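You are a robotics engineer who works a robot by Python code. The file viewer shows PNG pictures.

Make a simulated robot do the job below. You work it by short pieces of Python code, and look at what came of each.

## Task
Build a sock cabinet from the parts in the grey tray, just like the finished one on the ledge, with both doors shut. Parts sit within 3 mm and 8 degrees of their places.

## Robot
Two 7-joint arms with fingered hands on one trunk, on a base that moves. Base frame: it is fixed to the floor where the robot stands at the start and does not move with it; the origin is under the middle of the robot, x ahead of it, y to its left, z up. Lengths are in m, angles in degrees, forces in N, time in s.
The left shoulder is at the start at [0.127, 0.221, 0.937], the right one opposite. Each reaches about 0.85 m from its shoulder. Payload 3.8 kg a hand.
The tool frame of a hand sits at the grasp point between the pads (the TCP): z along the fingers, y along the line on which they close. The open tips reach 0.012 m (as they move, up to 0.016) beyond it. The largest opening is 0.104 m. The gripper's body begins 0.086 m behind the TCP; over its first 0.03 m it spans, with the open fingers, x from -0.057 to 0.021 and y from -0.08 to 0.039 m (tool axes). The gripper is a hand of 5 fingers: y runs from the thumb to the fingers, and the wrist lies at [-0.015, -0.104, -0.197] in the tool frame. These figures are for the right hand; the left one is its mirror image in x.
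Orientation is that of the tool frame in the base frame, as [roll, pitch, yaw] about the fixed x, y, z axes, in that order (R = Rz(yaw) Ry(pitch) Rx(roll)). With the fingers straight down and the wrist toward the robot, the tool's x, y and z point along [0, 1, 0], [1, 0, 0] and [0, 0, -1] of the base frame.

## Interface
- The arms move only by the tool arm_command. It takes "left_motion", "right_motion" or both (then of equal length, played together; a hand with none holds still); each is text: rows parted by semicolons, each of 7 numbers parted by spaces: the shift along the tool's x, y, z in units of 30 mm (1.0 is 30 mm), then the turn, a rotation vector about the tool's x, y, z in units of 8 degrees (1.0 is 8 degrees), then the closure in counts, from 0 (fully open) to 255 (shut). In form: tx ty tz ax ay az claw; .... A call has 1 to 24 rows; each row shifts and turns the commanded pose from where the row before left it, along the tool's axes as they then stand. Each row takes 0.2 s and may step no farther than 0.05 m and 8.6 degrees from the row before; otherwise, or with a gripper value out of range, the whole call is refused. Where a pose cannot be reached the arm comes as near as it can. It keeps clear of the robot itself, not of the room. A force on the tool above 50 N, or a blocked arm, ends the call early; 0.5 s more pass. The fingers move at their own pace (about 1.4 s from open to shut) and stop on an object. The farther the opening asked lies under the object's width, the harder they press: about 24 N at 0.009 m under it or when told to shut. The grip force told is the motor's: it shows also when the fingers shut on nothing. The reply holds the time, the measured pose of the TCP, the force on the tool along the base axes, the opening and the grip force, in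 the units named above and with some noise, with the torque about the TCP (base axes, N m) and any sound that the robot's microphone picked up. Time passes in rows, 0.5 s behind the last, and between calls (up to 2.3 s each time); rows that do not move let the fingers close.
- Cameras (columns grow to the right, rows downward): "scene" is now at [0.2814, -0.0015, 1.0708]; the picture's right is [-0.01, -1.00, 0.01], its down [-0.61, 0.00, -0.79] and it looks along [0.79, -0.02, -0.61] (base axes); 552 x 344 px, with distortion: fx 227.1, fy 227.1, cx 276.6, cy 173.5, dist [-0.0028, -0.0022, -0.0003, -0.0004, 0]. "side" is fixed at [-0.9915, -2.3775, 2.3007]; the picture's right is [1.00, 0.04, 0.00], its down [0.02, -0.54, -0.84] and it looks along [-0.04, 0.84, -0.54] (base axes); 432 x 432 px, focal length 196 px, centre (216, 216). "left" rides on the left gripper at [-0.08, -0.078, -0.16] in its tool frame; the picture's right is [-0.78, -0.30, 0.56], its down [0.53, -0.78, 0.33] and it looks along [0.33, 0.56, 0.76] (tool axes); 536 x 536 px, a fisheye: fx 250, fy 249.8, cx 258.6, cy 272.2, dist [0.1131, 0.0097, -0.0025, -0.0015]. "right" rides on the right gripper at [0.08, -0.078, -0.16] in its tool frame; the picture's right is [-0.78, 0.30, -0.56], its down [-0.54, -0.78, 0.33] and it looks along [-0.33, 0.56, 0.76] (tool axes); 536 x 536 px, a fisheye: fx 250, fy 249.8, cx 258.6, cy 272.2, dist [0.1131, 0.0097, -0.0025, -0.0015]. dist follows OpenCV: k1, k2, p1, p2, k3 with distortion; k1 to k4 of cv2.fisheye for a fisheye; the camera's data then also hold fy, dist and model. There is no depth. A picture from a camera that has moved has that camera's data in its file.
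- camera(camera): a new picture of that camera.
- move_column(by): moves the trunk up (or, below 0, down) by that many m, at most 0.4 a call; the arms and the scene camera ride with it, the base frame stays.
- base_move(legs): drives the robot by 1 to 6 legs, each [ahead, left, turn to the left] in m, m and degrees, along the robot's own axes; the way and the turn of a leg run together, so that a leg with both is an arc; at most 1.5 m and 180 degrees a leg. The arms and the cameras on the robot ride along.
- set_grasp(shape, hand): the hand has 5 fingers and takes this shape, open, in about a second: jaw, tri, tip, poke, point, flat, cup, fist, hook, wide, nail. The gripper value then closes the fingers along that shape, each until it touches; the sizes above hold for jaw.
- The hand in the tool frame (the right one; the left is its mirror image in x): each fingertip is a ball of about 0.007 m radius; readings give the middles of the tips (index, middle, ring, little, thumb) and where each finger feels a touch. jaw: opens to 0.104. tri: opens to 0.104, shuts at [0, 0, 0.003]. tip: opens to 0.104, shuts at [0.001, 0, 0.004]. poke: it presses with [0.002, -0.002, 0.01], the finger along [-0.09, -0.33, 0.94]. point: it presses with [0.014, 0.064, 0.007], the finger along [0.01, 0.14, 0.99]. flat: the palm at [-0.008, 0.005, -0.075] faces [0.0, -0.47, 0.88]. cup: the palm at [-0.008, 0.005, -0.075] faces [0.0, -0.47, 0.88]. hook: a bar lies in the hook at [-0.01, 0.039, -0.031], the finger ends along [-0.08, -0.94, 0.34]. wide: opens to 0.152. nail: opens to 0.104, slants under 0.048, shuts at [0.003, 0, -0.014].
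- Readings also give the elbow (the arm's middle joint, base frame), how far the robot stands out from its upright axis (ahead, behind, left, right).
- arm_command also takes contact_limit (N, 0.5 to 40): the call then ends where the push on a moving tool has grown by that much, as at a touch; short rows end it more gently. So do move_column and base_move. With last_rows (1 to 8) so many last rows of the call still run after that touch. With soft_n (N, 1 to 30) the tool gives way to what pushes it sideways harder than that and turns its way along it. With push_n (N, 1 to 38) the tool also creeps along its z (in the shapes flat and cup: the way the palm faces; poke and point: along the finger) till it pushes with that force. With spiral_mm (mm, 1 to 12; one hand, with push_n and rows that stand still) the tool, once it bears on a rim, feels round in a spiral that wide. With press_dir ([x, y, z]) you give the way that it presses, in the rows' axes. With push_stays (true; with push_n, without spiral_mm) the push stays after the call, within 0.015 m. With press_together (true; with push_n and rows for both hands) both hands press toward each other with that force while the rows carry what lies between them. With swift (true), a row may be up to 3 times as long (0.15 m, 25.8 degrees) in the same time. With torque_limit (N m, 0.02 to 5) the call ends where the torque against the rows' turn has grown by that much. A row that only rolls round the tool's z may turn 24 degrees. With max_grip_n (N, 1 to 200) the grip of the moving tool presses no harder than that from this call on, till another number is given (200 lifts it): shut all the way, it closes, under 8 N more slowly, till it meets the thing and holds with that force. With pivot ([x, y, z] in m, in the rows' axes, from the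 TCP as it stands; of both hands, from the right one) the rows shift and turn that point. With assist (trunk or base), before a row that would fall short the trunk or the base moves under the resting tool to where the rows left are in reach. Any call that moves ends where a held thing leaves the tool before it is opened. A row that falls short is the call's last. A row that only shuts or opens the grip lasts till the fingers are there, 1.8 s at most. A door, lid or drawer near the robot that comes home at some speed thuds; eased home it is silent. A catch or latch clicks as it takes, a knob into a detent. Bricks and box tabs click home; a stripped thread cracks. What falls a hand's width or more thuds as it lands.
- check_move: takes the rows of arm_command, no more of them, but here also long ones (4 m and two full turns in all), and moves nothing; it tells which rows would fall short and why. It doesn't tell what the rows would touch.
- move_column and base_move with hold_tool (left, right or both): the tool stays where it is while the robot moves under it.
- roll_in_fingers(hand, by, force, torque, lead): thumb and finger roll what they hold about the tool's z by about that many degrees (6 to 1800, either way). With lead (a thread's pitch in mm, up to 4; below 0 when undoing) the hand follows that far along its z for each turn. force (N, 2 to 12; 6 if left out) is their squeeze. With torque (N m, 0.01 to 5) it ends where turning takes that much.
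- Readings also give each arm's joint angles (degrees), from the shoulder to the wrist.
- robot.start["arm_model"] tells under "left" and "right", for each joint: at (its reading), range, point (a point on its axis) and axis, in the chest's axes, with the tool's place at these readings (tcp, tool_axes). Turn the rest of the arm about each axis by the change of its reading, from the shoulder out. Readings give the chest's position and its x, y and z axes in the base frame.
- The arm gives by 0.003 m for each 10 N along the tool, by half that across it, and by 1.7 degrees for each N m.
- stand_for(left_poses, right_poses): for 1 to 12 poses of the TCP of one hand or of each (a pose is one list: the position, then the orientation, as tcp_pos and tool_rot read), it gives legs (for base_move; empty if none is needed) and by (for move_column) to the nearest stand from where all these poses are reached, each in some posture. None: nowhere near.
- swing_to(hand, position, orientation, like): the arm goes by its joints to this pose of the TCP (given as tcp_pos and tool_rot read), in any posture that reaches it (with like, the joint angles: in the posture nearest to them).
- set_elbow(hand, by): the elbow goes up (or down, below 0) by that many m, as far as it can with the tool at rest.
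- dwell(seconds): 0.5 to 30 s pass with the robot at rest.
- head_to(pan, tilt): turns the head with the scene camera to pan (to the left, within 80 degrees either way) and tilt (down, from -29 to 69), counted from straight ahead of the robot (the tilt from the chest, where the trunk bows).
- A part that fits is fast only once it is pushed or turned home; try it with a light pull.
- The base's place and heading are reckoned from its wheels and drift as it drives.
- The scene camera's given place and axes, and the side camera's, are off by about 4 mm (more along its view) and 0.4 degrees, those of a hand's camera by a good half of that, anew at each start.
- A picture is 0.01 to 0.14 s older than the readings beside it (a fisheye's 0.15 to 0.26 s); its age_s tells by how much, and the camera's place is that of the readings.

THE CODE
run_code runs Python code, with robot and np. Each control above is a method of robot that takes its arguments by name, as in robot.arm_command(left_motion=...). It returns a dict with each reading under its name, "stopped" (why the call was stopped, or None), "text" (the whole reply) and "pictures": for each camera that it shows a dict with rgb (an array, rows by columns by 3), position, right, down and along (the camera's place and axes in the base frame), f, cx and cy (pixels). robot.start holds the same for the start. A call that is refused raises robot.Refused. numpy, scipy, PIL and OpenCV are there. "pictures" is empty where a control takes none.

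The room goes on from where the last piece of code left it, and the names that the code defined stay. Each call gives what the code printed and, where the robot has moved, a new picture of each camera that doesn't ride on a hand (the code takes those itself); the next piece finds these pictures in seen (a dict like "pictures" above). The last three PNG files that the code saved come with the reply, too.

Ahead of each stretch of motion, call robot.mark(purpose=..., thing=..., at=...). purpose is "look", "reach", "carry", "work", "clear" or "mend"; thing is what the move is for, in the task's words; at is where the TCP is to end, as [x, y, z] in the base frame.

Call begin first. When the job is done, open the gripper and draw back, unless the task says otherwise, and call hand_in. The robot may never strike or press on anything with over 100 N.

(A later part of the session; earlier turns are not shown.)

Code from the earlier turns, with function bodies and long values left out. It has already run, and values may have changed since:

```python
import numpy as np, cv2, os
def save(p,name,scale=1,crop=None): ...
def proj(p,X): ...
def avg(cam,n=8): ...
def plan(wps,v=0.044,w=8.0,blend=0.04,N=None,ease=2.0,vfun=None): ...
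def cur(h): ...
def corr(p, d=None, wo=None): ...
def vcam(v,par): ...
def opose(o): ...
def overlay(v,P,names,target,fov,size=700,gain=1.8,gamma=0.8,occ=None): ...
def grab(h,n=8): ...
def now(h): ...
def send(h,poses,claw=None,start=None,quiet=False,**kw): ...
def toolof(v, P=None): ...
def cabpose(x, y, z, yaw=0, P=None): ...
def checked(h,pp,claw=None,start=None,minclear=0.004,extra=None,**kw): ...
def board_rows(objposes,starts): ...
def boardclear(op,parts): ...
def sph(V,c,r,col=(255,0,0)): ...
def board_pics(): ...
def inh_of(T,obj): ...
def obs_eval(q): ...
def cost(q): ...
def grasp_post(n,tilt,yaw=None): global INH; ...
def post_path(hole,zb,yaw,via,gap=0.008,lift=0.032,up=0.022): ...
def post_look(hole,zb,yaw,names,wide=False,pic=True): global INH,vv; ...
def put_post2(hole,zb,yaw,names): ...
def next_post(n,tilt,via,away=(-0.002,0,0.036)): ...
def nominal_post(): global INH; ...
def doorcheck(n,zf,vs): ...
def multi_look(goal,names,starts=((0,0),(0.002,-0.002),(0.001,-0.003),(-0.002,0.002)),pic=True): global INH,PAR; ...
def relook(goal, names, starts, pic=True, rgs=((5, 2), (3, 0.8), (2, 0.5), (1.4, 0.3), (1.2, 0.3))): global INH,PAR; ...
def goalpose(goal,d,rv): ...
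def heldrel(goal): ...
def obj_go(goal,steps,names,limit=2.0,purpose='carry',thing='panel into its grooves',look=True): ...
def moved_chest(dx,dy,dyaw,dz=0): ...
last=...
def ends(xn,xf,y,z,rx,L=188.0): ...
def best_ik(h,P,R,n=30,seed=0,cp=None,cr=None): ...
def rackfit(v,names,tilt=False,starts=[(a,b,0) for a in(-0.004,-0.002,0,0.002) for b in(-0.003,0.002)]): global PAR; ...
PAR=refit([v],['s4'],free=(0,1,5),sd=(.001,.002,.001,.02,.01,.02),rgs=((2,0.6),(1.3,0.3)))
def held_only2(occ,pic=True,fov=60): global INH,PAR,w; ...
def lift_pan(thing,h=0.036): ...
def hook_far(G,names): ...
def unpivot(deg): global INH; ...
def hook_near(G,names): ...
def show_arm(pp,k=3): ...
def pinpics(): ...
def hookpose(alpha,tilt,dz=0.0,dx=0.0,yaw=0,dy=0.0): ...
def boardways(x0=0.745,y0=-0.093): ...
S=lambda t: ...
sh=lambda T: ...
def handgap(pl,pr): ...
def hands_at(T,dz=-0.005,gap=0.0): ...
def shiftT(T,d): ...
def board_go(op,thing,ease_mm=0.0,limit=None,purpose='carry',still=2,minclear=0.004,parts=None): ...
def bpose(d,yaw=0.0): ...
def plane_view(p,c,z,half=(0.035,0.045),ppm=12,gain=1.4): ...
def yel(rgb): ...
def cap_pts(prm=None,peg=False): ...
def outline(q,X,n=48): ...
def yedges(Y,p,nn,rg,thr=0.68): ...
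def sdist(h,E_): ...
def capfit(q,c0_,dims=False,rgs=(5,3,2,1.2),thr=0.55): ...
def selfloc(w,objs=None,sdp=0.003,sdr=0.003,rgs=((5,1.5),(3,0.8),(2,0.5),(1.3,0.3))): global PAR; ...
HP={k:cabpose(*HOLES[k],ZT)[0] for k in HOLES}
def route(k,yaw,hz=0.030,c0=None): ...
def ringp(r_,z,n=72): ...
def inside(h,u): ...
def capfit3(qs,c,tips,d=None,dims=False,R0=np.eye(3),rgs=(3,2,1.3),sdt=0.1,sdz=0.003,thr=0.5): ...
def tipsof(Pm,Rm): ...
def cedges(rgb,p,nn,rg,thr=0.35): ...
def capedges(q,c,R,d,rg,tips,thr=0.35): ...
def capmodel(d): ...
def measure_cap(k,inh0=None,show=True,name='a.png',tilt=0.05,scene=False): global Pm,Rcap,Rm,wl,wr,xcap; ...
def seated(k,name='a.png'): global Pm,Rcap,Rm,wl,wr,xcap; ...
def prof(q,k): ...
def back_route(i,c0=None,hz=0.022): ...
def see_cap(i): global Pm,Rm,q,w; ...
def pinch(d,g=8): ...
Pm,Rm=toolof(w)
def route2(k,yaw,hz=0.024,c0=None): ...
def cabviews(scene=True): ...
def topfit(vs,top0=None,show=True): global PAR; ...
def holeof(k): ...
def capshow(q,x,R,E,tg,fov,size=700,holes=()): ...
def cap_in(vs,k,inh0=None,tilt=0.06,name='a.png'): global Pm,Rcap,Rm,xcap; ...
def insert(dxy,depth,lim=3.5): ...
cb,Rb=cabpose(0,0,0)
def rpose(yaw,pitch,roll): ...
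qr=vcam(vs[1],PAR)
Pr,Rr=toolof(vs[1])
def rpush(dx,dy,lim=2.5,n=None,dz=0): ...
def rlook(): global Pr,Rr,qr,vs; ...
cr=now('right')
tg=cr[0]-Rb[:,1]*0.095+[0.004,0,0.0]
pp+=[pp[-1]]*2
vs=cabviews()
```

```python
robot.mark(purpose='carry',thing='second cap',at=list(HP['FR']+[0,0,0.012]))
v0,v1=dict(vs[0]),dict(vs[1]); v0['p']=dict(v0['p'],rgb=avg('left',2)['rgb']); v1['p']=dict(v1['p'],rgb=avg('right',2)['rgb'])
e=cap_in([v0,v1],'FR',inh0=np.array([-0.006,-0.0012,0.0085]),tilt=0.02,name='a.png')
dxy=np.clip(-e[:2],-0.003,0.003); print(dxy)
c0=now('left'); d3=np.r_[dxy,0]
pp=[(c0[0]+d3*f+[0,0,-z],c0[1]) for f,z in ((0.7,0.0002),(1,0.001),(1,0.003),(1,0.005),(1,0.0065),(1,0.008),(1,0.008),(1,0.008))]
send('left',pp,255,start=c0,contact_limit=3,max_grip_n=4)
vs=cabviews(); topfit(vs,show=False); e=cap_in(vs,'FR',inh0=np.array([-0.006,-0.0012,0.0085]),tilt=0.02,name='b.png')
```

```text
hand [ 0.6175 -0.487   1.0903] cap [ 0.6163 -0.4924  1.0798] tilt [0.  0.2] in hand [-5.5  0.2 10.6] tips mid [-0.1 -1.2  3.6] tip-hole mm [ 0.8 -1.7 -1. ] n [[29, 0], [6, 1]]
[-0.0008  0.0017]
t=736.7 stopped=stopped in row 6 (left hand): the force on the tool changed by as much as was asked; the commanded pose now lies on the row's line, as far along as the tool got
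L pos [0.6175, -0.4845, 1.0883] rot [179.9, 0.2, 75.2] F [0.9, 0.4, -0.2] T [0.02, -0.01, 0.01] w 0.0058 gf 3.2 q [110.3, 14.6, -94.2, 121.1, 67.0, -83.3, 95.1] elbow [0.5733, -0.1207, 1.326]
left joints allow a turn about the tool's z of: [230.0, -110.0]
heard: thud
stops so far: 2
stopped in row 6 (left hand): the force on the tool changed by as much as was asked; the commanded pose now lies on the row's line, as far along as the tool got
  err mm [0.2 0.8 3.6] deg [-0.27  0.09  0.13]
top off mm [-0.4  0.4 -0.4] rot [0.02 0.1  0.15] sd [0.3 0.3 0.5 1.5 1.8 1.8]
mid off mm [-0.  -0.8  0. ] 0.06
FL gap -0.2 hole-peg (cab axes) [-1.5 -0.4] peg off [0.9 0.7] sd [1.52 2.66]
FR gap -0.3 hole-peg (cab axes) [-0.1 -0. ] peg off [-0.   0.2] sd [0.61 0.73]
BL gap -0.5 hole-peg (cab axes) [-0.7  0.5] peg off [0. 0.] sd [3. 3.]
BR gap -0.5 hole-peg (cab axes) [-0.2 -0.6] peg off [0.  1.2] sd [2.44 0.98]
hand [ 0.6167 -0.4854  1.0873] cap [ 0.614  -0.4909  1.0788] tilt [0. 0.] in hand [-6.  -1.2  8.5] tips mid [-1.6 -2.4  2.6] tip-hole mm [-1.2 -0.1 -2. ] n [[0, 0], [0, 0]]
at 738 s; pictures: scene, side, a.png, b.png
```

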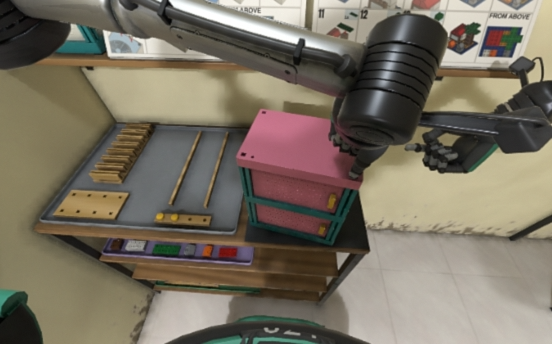

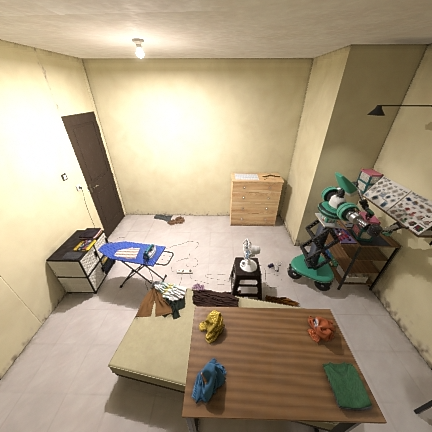

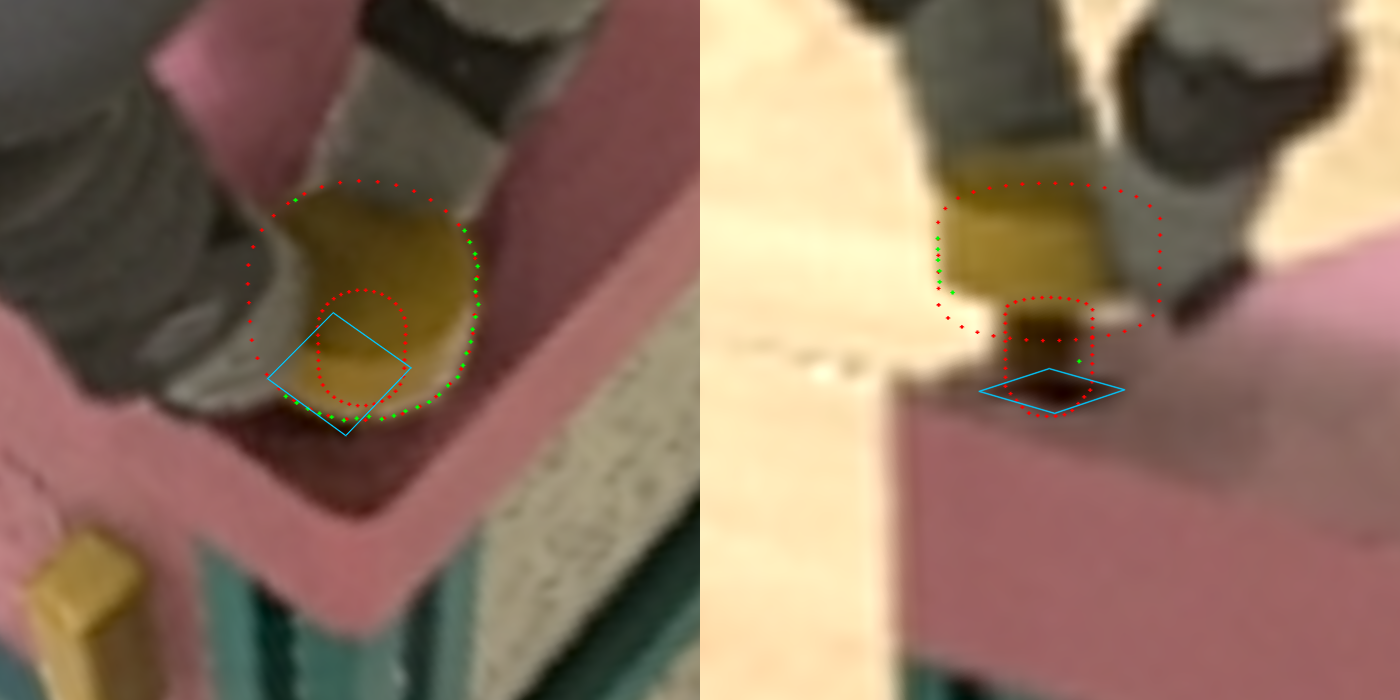

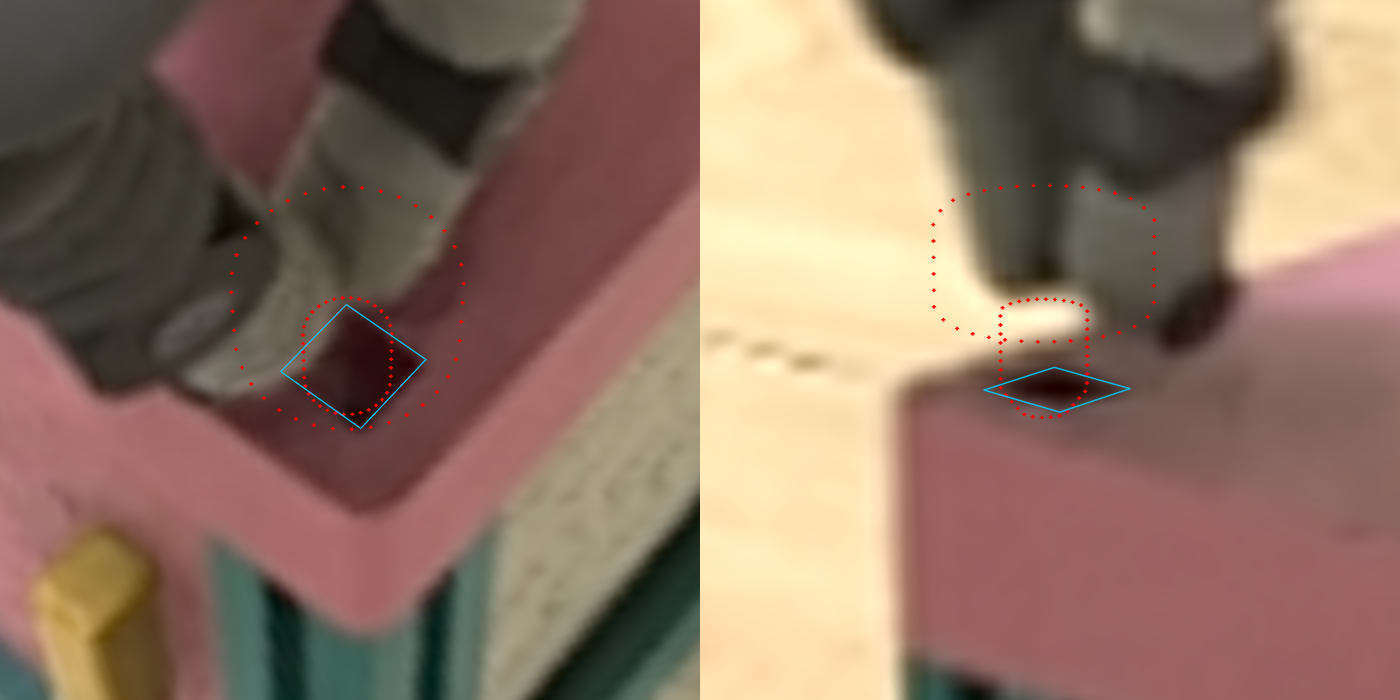

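```python
pl=grab('left'); pr=grab('right'); ps=avg('scene',8); pd=avg('side',8)
save(pl['rgb'],'a.png',2); save(pr['rgb'],'b.png',2); save(ps['rgb'],'c.png',2.4)
from scipy import ndimage as ndi
for n,p in (('left',pl),('right',pr),('scene',ps),('side',pd)):
    A=p['rgb']; m=(yel(A)>0.55)&(A[...,0]>70)&(A[...,1]>0.62*A[...,0]); L,k=ndi.label(m)
    print(n,[(int(c[1]),int(c[0]),int(s)) for c,s in zip(ndi.center_of_mass(m,L,range(1,k+1)),ndi.sum(m,L,range(1,k+1)))][:40])
```

```text
left [(229, 221, 119), (296, 354, 1), (198, 452, 35), (188, 456, 1), (189, 457, 1), (189, 459, 20), (136, 496, 1)]
right [(437, 191, 1), (436, 193, 1), (179, 388, 81), (175, 393, 1)]
scene [(120, 197, 1), (330, 202, 17), (160, 216, 24), (174, 217, 28), (321, 230, 6)]
side [(78, 243, 1), (94, 243, 1), (77, 244, 1), (93, 244, 1), (76, 245, 1), (92, 245, 1), (74, 247, 1), (90, 248, 1), (89, 249, 1), (87, 250, 2), (212, 313, 1), (216, 314, 1), (219, 314, 2), (212, 315, 6), (218, 320, 30), (211, 317, 5), (214, 317, 2), (222, 319, 2), (207, 322, 13), (214, 320, 3), (220, 324, 11), (203, 322, 1), (211, 323, 8), (201, 326, 2), (205, 326, 1), (215, 326, 1), (214, 327, 1), (206, 328, 2), (213, 328, 1), (216, 328, 2), (218, 328, 1), (203, 329, 2), (212, 330, 5), (214, 329, 1), (215, 330, 1), (210, 331, 1), (209, 332, 1), (210, 333, 2), (213, 333, 1), (208, 334, 2)]
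at 741 s; pictures: a.png, b.png, c.png
```

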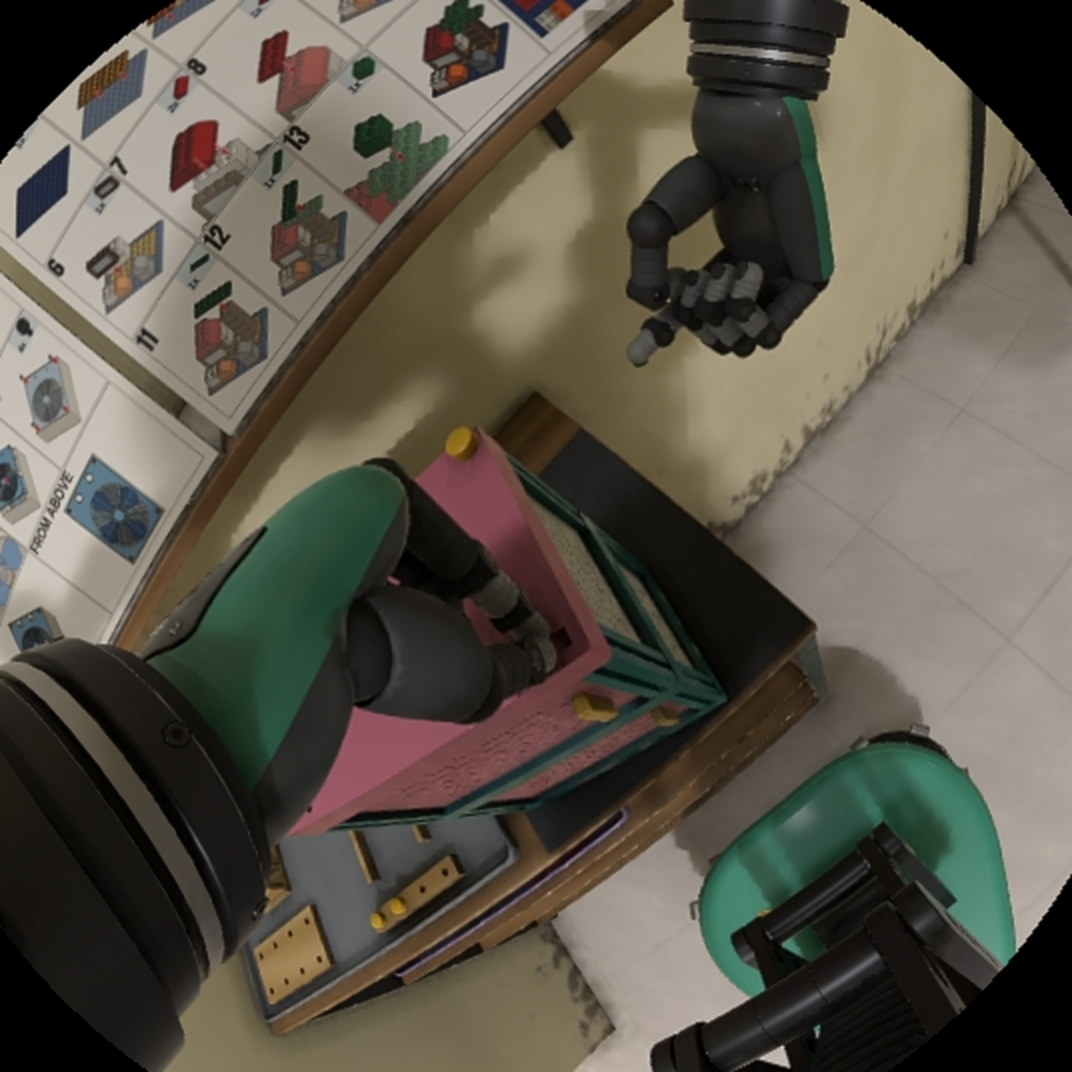

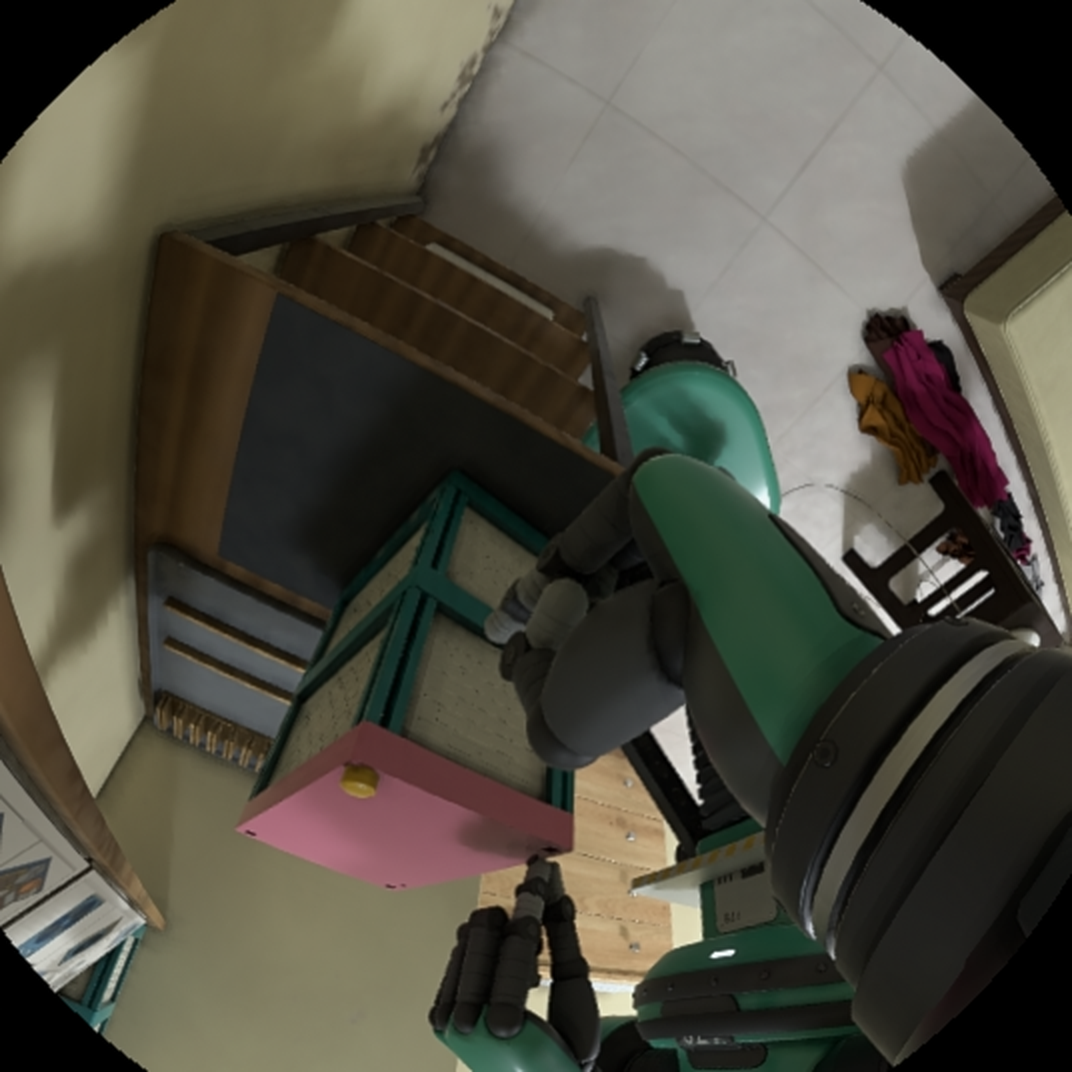

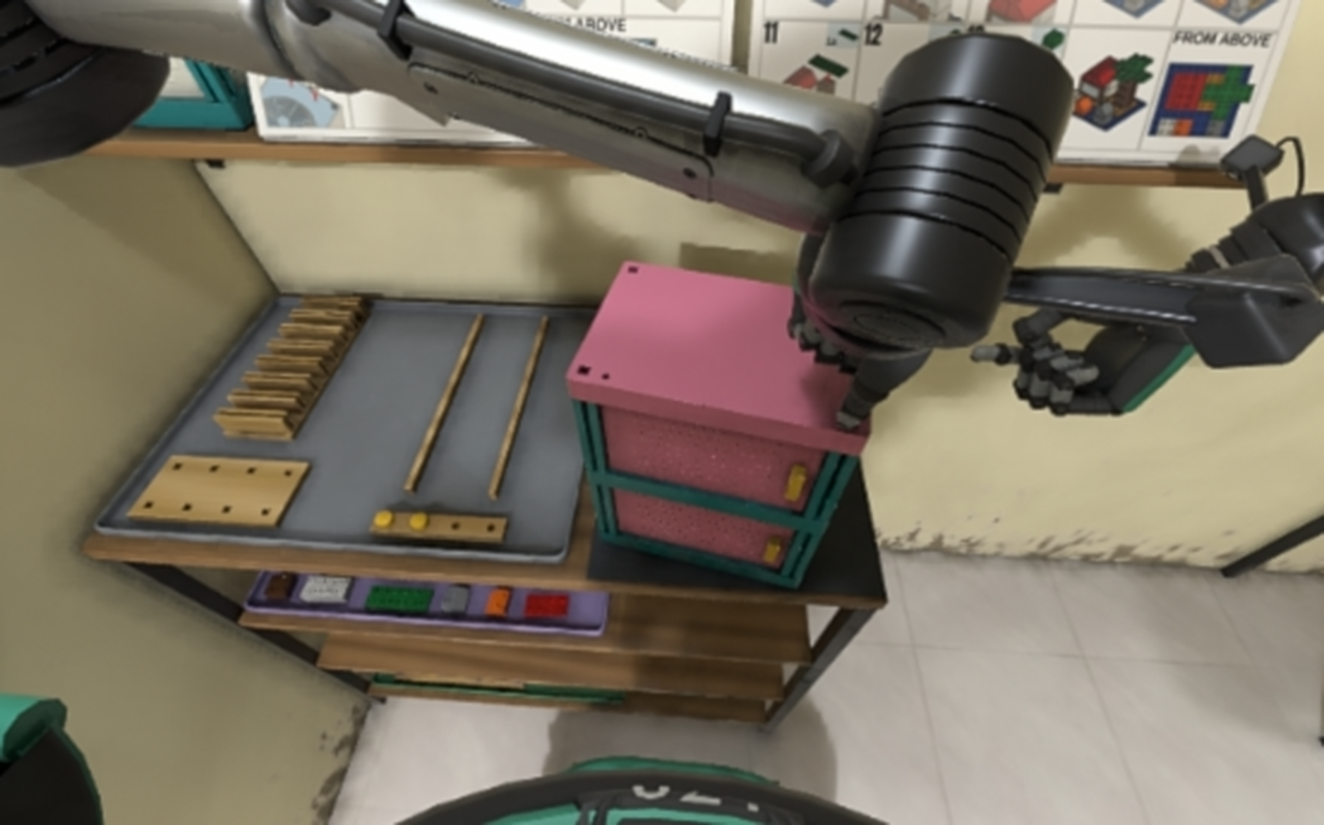

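```python
def floorview(p,c=(0.3,-1.0),half=(1.1,1.1),ppm=450,z=0.008,gain=1.3):
    H,W=int(2*half[0]*ppm),int(2*half[1]*ppm); i,j=np.meshgrid(np.arange(H),np.arange(W),indexing='ij')
    X=np.stack([c[0]+half[0]-i/ppm,c[1]+half[1]-j/ppm,np.full(i.shape,z)],-1).reshape(-1,3)
    uv=proj(p,X).reshape(H,W,2).astype(np.float32); fr=((X-p['position'])@p['along']>0.0).reshape(H,W)
    im=np.clip(cv2.remap(np.asarray(p['rgb'],np.float32),uv[...,0],uv[...,1],cv2.INTER_CUBIC)*gain,0,255); im[~fr]=0
    g=im.mean(2,keepdims=True); im=np.clip(g+(im-g)*1.8,0,255).astype(np.uint8)
    for x in np.arange(np.ceil((c[0]-half[0])*5),np.floor((c[0]+half[0])*5)+1)/5:
        r_=int((c[0]+half[0]-x)*ppm); cv2.line(im,(0,r_),(12,r_),(255,0,0),1); cv2.putText(im,'%.1f'%x,(14,r_+4),0,0.45,(255,0,0),1)
    for y in np.arange(np.ceil((c[1]-half[1])*5),np.floor((c[1]+half[1])*5)+1)/5:
        c_=int((c[1]+half[1]-y)*ppm); cv2.line(im,(c_,0),(c_,12),(255,0,0),1); cv2.putText(im,'%.1f'%y,(c_-15,26),0,0.45,(255,0,0),1)
    return im
save(floorview(corr(pl,PAR['left'])),'a.png'); save(floorview(corr(pr,PAR['right'])),'b.png'); save(floorview(pd,gain=0.9),'c.png')
```

```text
at 741 s; pictures: a.png, b.png, c.png
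```

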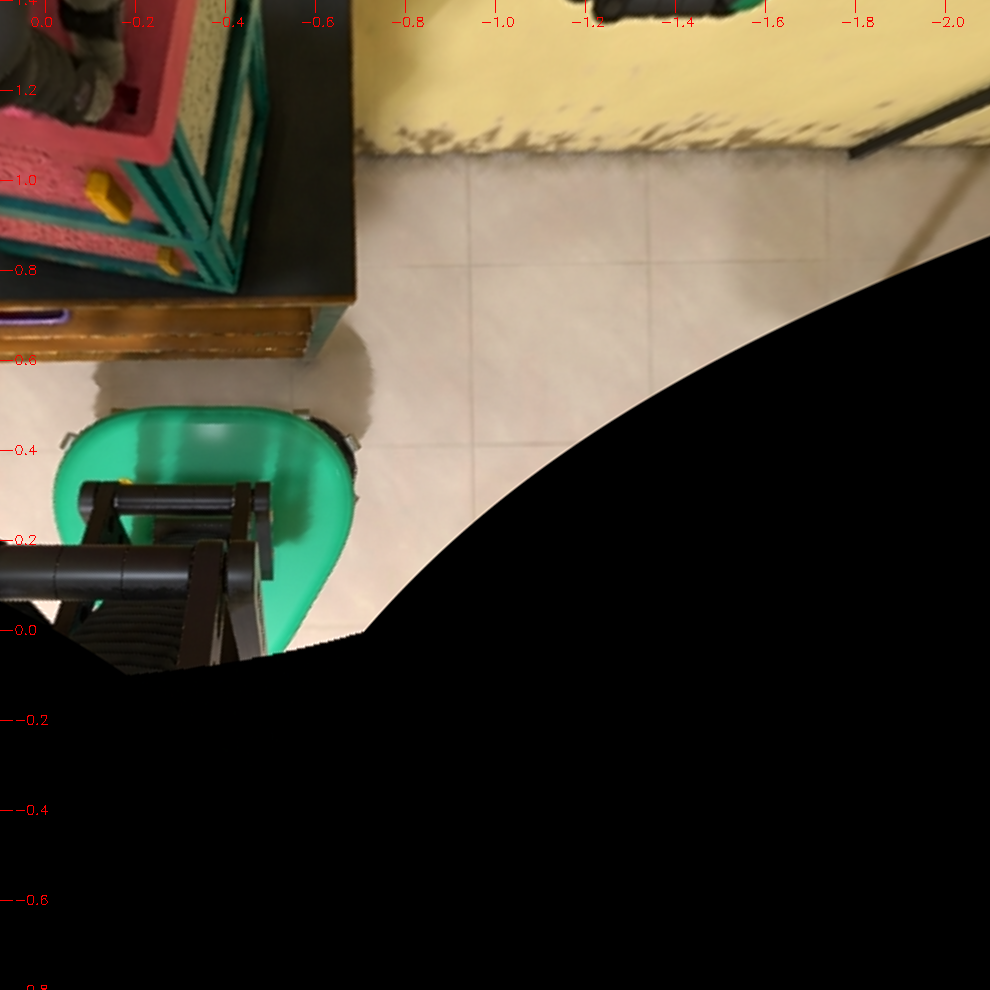

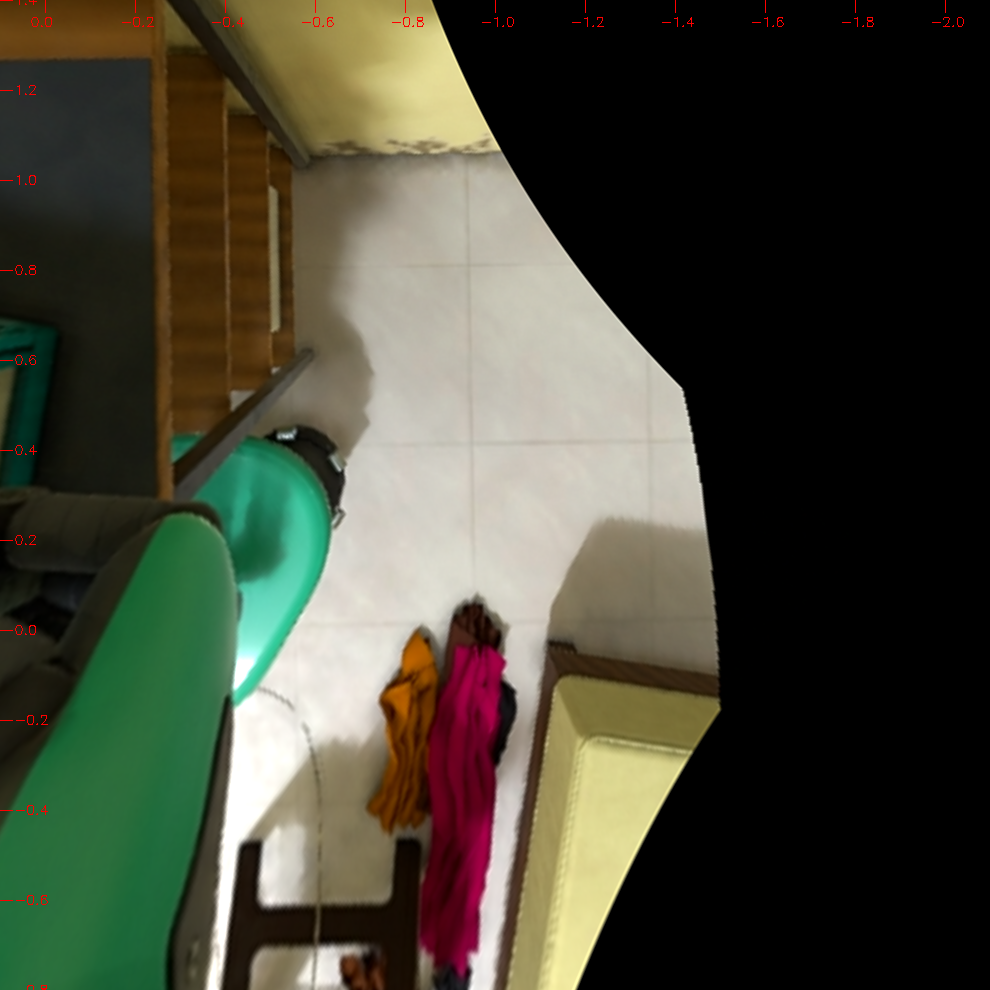

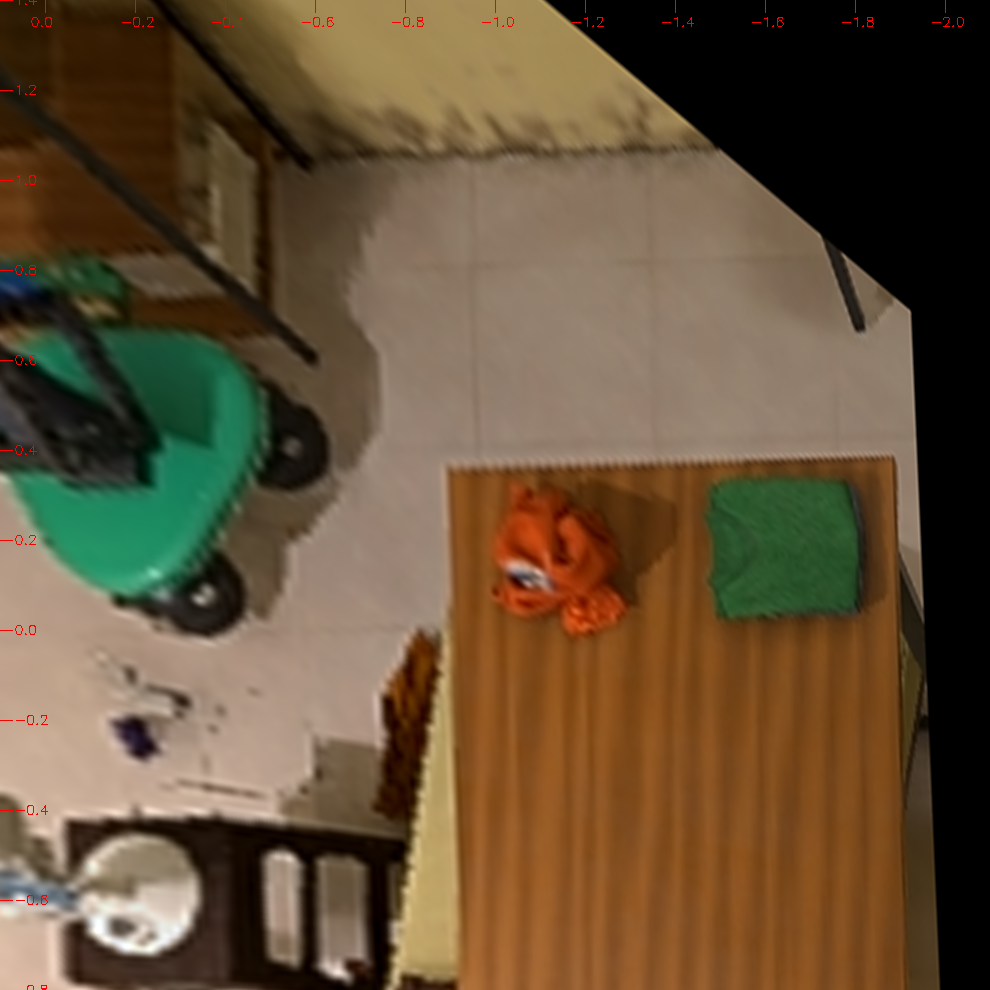

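```python
pl=grab('left',12); pr=grab('right',12); ps=avg('scene',12); pd=avg('side',24)
def spots(p,k=12,med=9):
    A=np.asarray(p['rgb'],np.float32); Y=((A[...,0]+A[...,1])/2-A[...,2])/(A.mean(2)+15); D=Y-ndi.median_filter(Y,med)
    mx=(D==ndi.maximum_filter(D,7))&(A.mean(2)>18)&(A[...,1]>0.66*A[...,0])&(A[...,1]<1.02*A[...,0]); ij=np.argwhere(mx); o=np.argsort(-D[mx])[:k]
    return [(int(j),int(i),round(float(D[i,j]),2)) for i,j in ij[o]]
rows=[]
for n,p in (('left',pl),('right',pr),('scene',ps),('side',pd)):
    S=spots(p,20); print(n,S); A=np.pad(np.asarray(p['rgb']),((16,16),(16,16),(0,0)))
    T=[cv2.resize(np.clip(A[y:y+33,x:x+33]*1.5,0,255).astype(np.uint8),(132,132),interpolation=cv2.INTER_CUBIC) for x,y,_ in S]
    rows+=[np.hstack(T[:10]),np.hstack(T[10:])]
save(np.vstack(rows),'a.png')
s0=robot.start['pictures']['side']['rgb'].astype(np.float32)
save(np.hstack([s0[180:360,220:432],pd['rgb'][180:360,220:432]]),'b.png',4)
save(np.clip(pl['rgb']*1.6,0,255),'c.png',4,crop=(180,290,520,536))
```

```text
left [(189, 456, 0.47), (201, 451, 0.42), (62, 27, 0.39), (40, 52, 0.37), (178, 418, 0.37), (212, 418, 0.36), (186, 439, 0.35), (133, 449, 0.33), (306, 355, 0.32), (156, 454, 0.31), (184, 433, 0.3), (230, 436, 0.27), (406, 312, 0.26), (246, 25, 0.26), (138, 424, 0.26), (165, 481, 0.25), (144, 444, 0.24), (335, 2, 0.23), (41, 42, 0.23), (91, 0, 0.22)]
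right [(365, 424, 0.44), (374, 421, 0.44), (357, 427, 0.4), (450, 240, 0.39), (348, 431, 0.38), (425, 188, 0.38), (269, 488, 0.37), (83, 321, 0.37), (149, 332, 0.36), (340, 434, 0.33), (333, 435, 0.33), (84, 302, 0.32), (326, 437, 0.32), (115, 336, 0.32), (112, 315, 0.32), (128, 342, 0.32), (143, 348, 0.31), (108, 313, 0.3), (127, 322, 0.3), (93, 306, 0.3)]
scene [(74, 194, 0.43), (178, 217, 0.39), (163, 217, 0.38), (120, 197, 0.36), (321, 231, 0.35), (172, 203, 0.32), (206, 205, 0.32), (200, 134, 0.31), (330, 206, 0.3), (158, 219, 0.3), (507, 33, 0.29), (115, 218, 0.28), (504, 44, 0.28), (228, 134, 0.28), (193, 152, 0.28), (322, 226, 0.28), (128, 195, 0.27), (188, 164, 0.26), (197, 142, 0.26), (183, 176, 0.26)]
side [(87, 250, 0.89), (93, 245, 0.7), (205, 381, 0.68), (107, 259, 0.65), (207, 339, 0.59), (115, 255, 0.51), (138, 248, 0.5), (74, 247, 0.5), (383, 105, 0.48), (79, 242, 0.47), (212, 323, 0.45), (428, 105, 0.45), (401, 105, 0.45), (419, 105, 0.44), (405, 105, 0.41), (138, 316, 0.41), (135, 257, 0.4), (208, 334, 0.38), (201, 330, 0.36), (101, 263, 0.35)]
at 741 s; pictures: a.png, b.png, c.png
```

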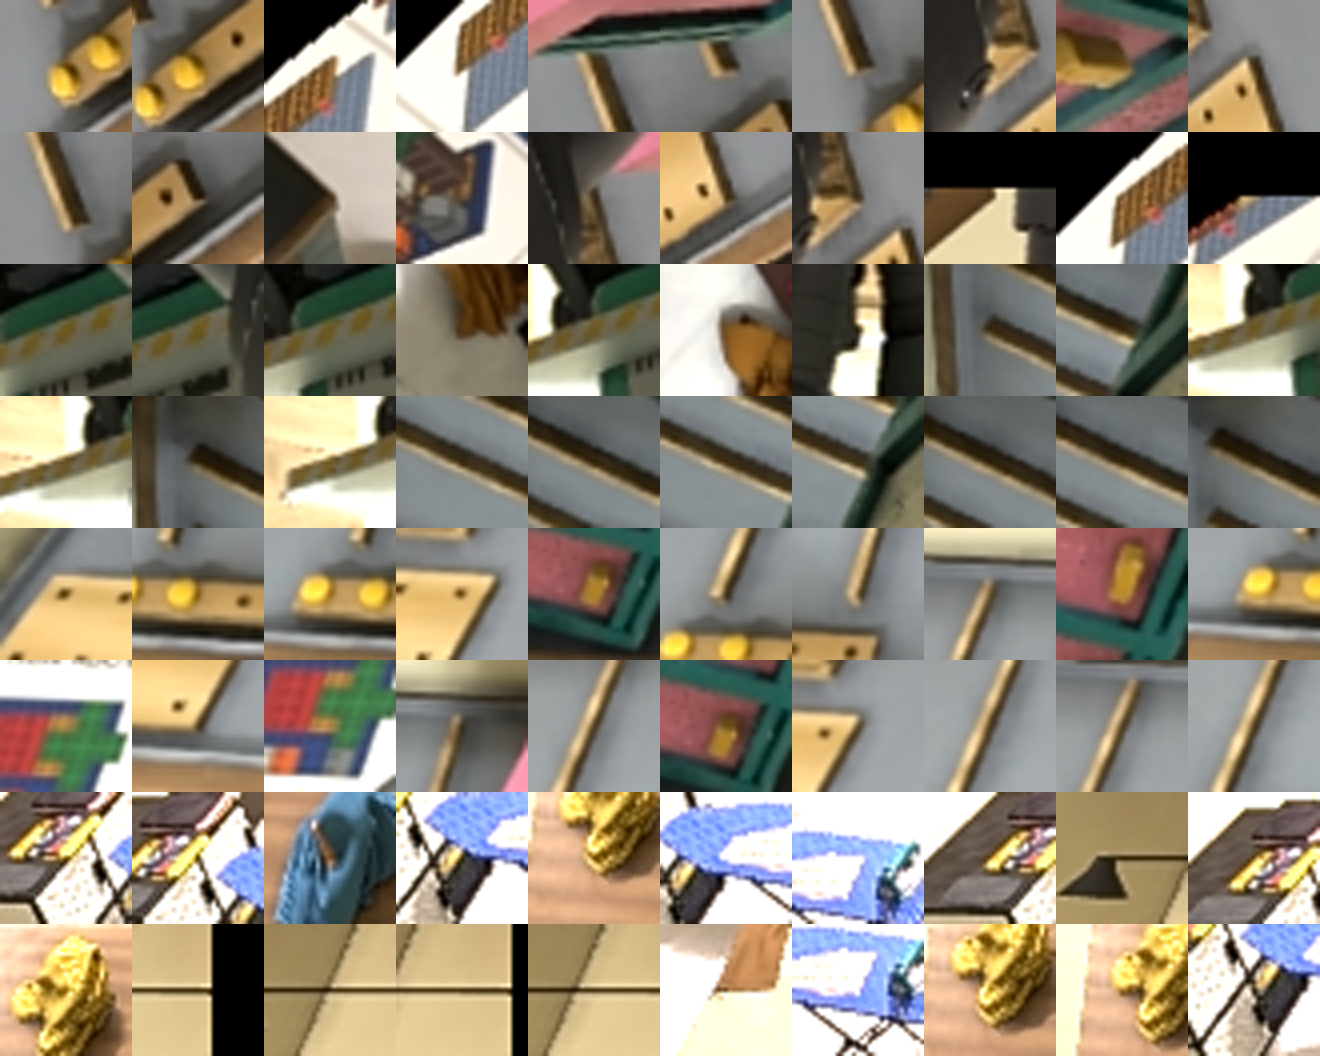

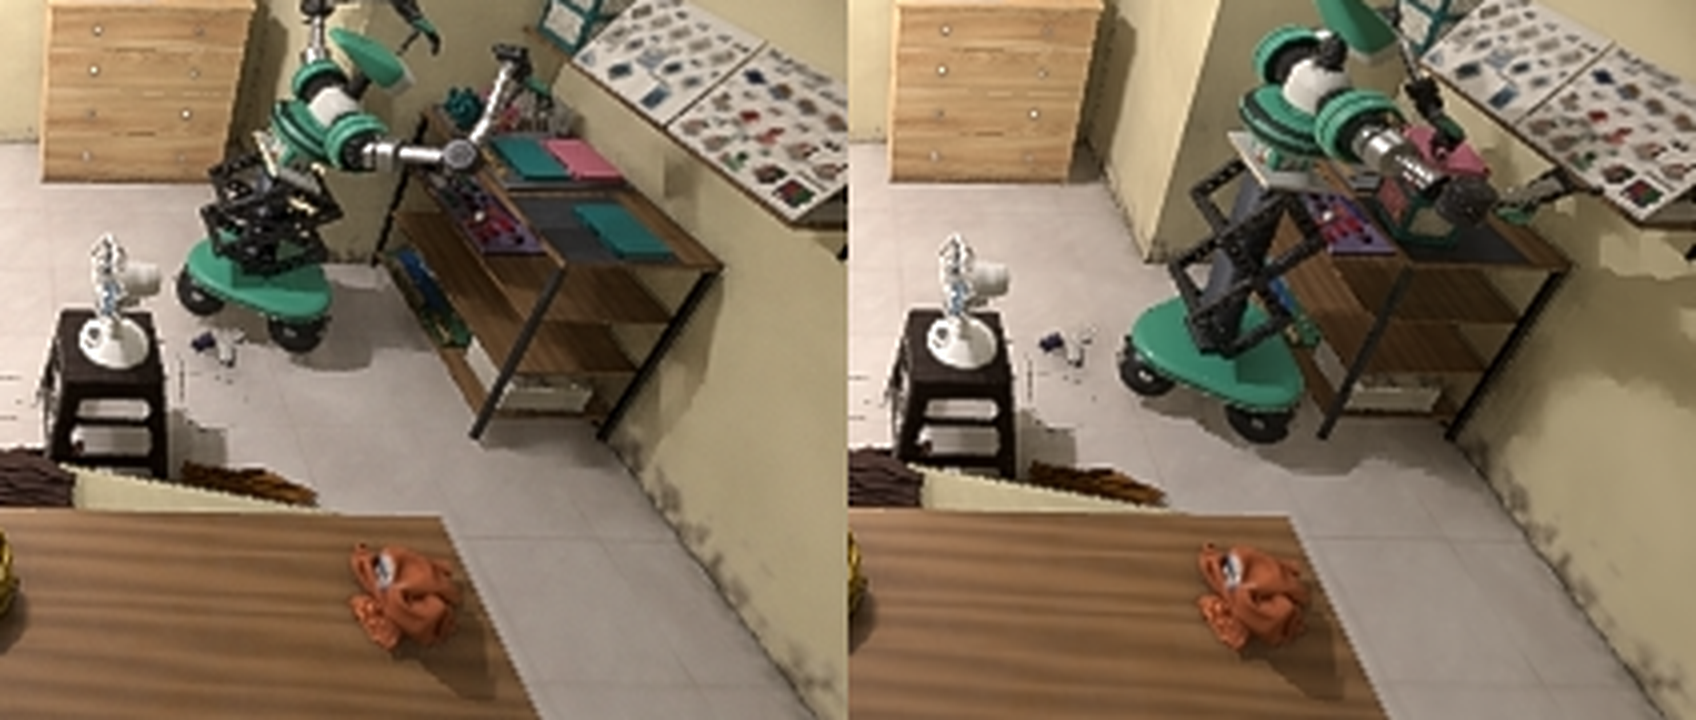

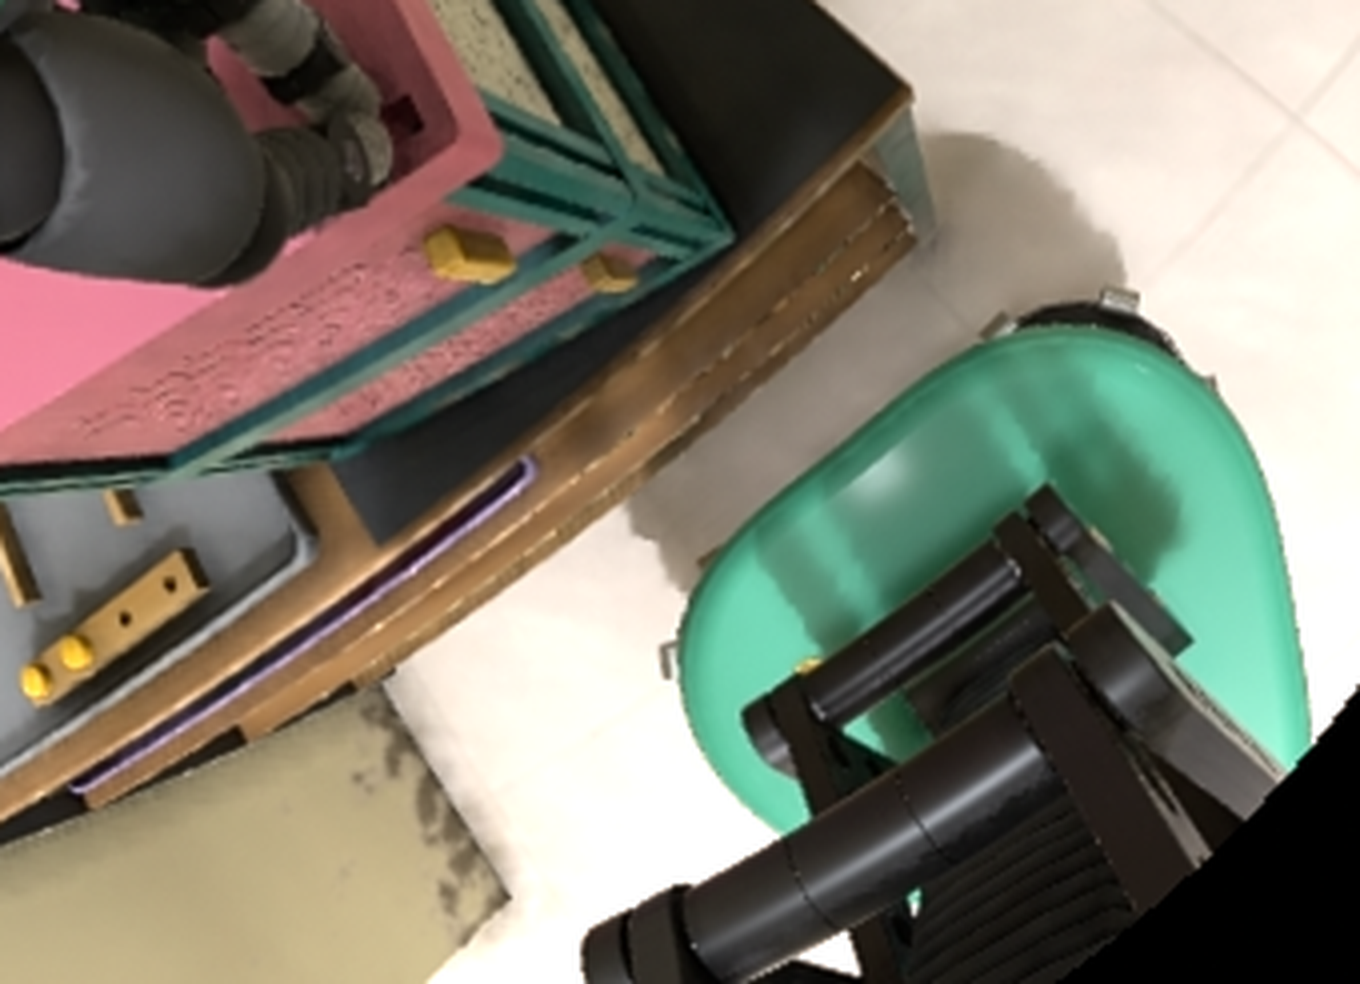

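```python
A=pd['rgb']; Yf=lambda A:((A[...,0]+A[...,1])/2-A[...,2])
D=ndi.gaussian_filter(Yf(A)-Yf(s0),0.7); D-=ndi.median_filter(D,11); print(D.std())
im=np.clip(128+D*14,0,255)[150:]; save(np.stack([im]*3,-1),'a.png',3)
save(A[150:],'b.png',3)
mx=(D==ndi.maximum_filter(D,7)); ij=np.argwhere(mx); o=np.argsort(-D[mx])[:40]; print([(int(j),int(i),round(float(D[i,j]),1)) for i,j in ij[o]])
```

```text
1.5666951
[(321, 244, 33.4), (333, 205, 31.4), (306, 189, 29.0), (322, 200, 26.5), (346, 193, 26.3), (297, 180, 25.8), (366, 234, 24.1), (273, 223, 23.6), (324, 185, 22.4), (346, 216, 22.3), (336, 185, 21.9), (338, 221, 21.3), (320, 179, 20.6), (355, 222, 19.8), (357, 232, 18.6), (355, 202, 18.5), (316, 217, 18.3), (346, 199, 17.3), (310, 179, 16.7), (329, 239, 16.5), (314, 230, 15.5), (323, 219, 15.0), (322, 255, 14.9), (357, 188, 14.9), (301, 253, 14.5), (383, 241, 14.2), (289, 207, 13.7), (297, 194, 13.5), (303, 233, 12.1), (363, 213, 11.6), (286, 225, 11.5), (312, 210, 11.5), (322, 224, 11.0), (295, 235, 10.5), (269, 244, 9.8), (345, 256, 9.7), (325, 212, 9.6), (328, 191, 9.3), (309, 246, 9.1), (374, 231, 9.0)]
at 741 s; pictures: a.png, b.png
```

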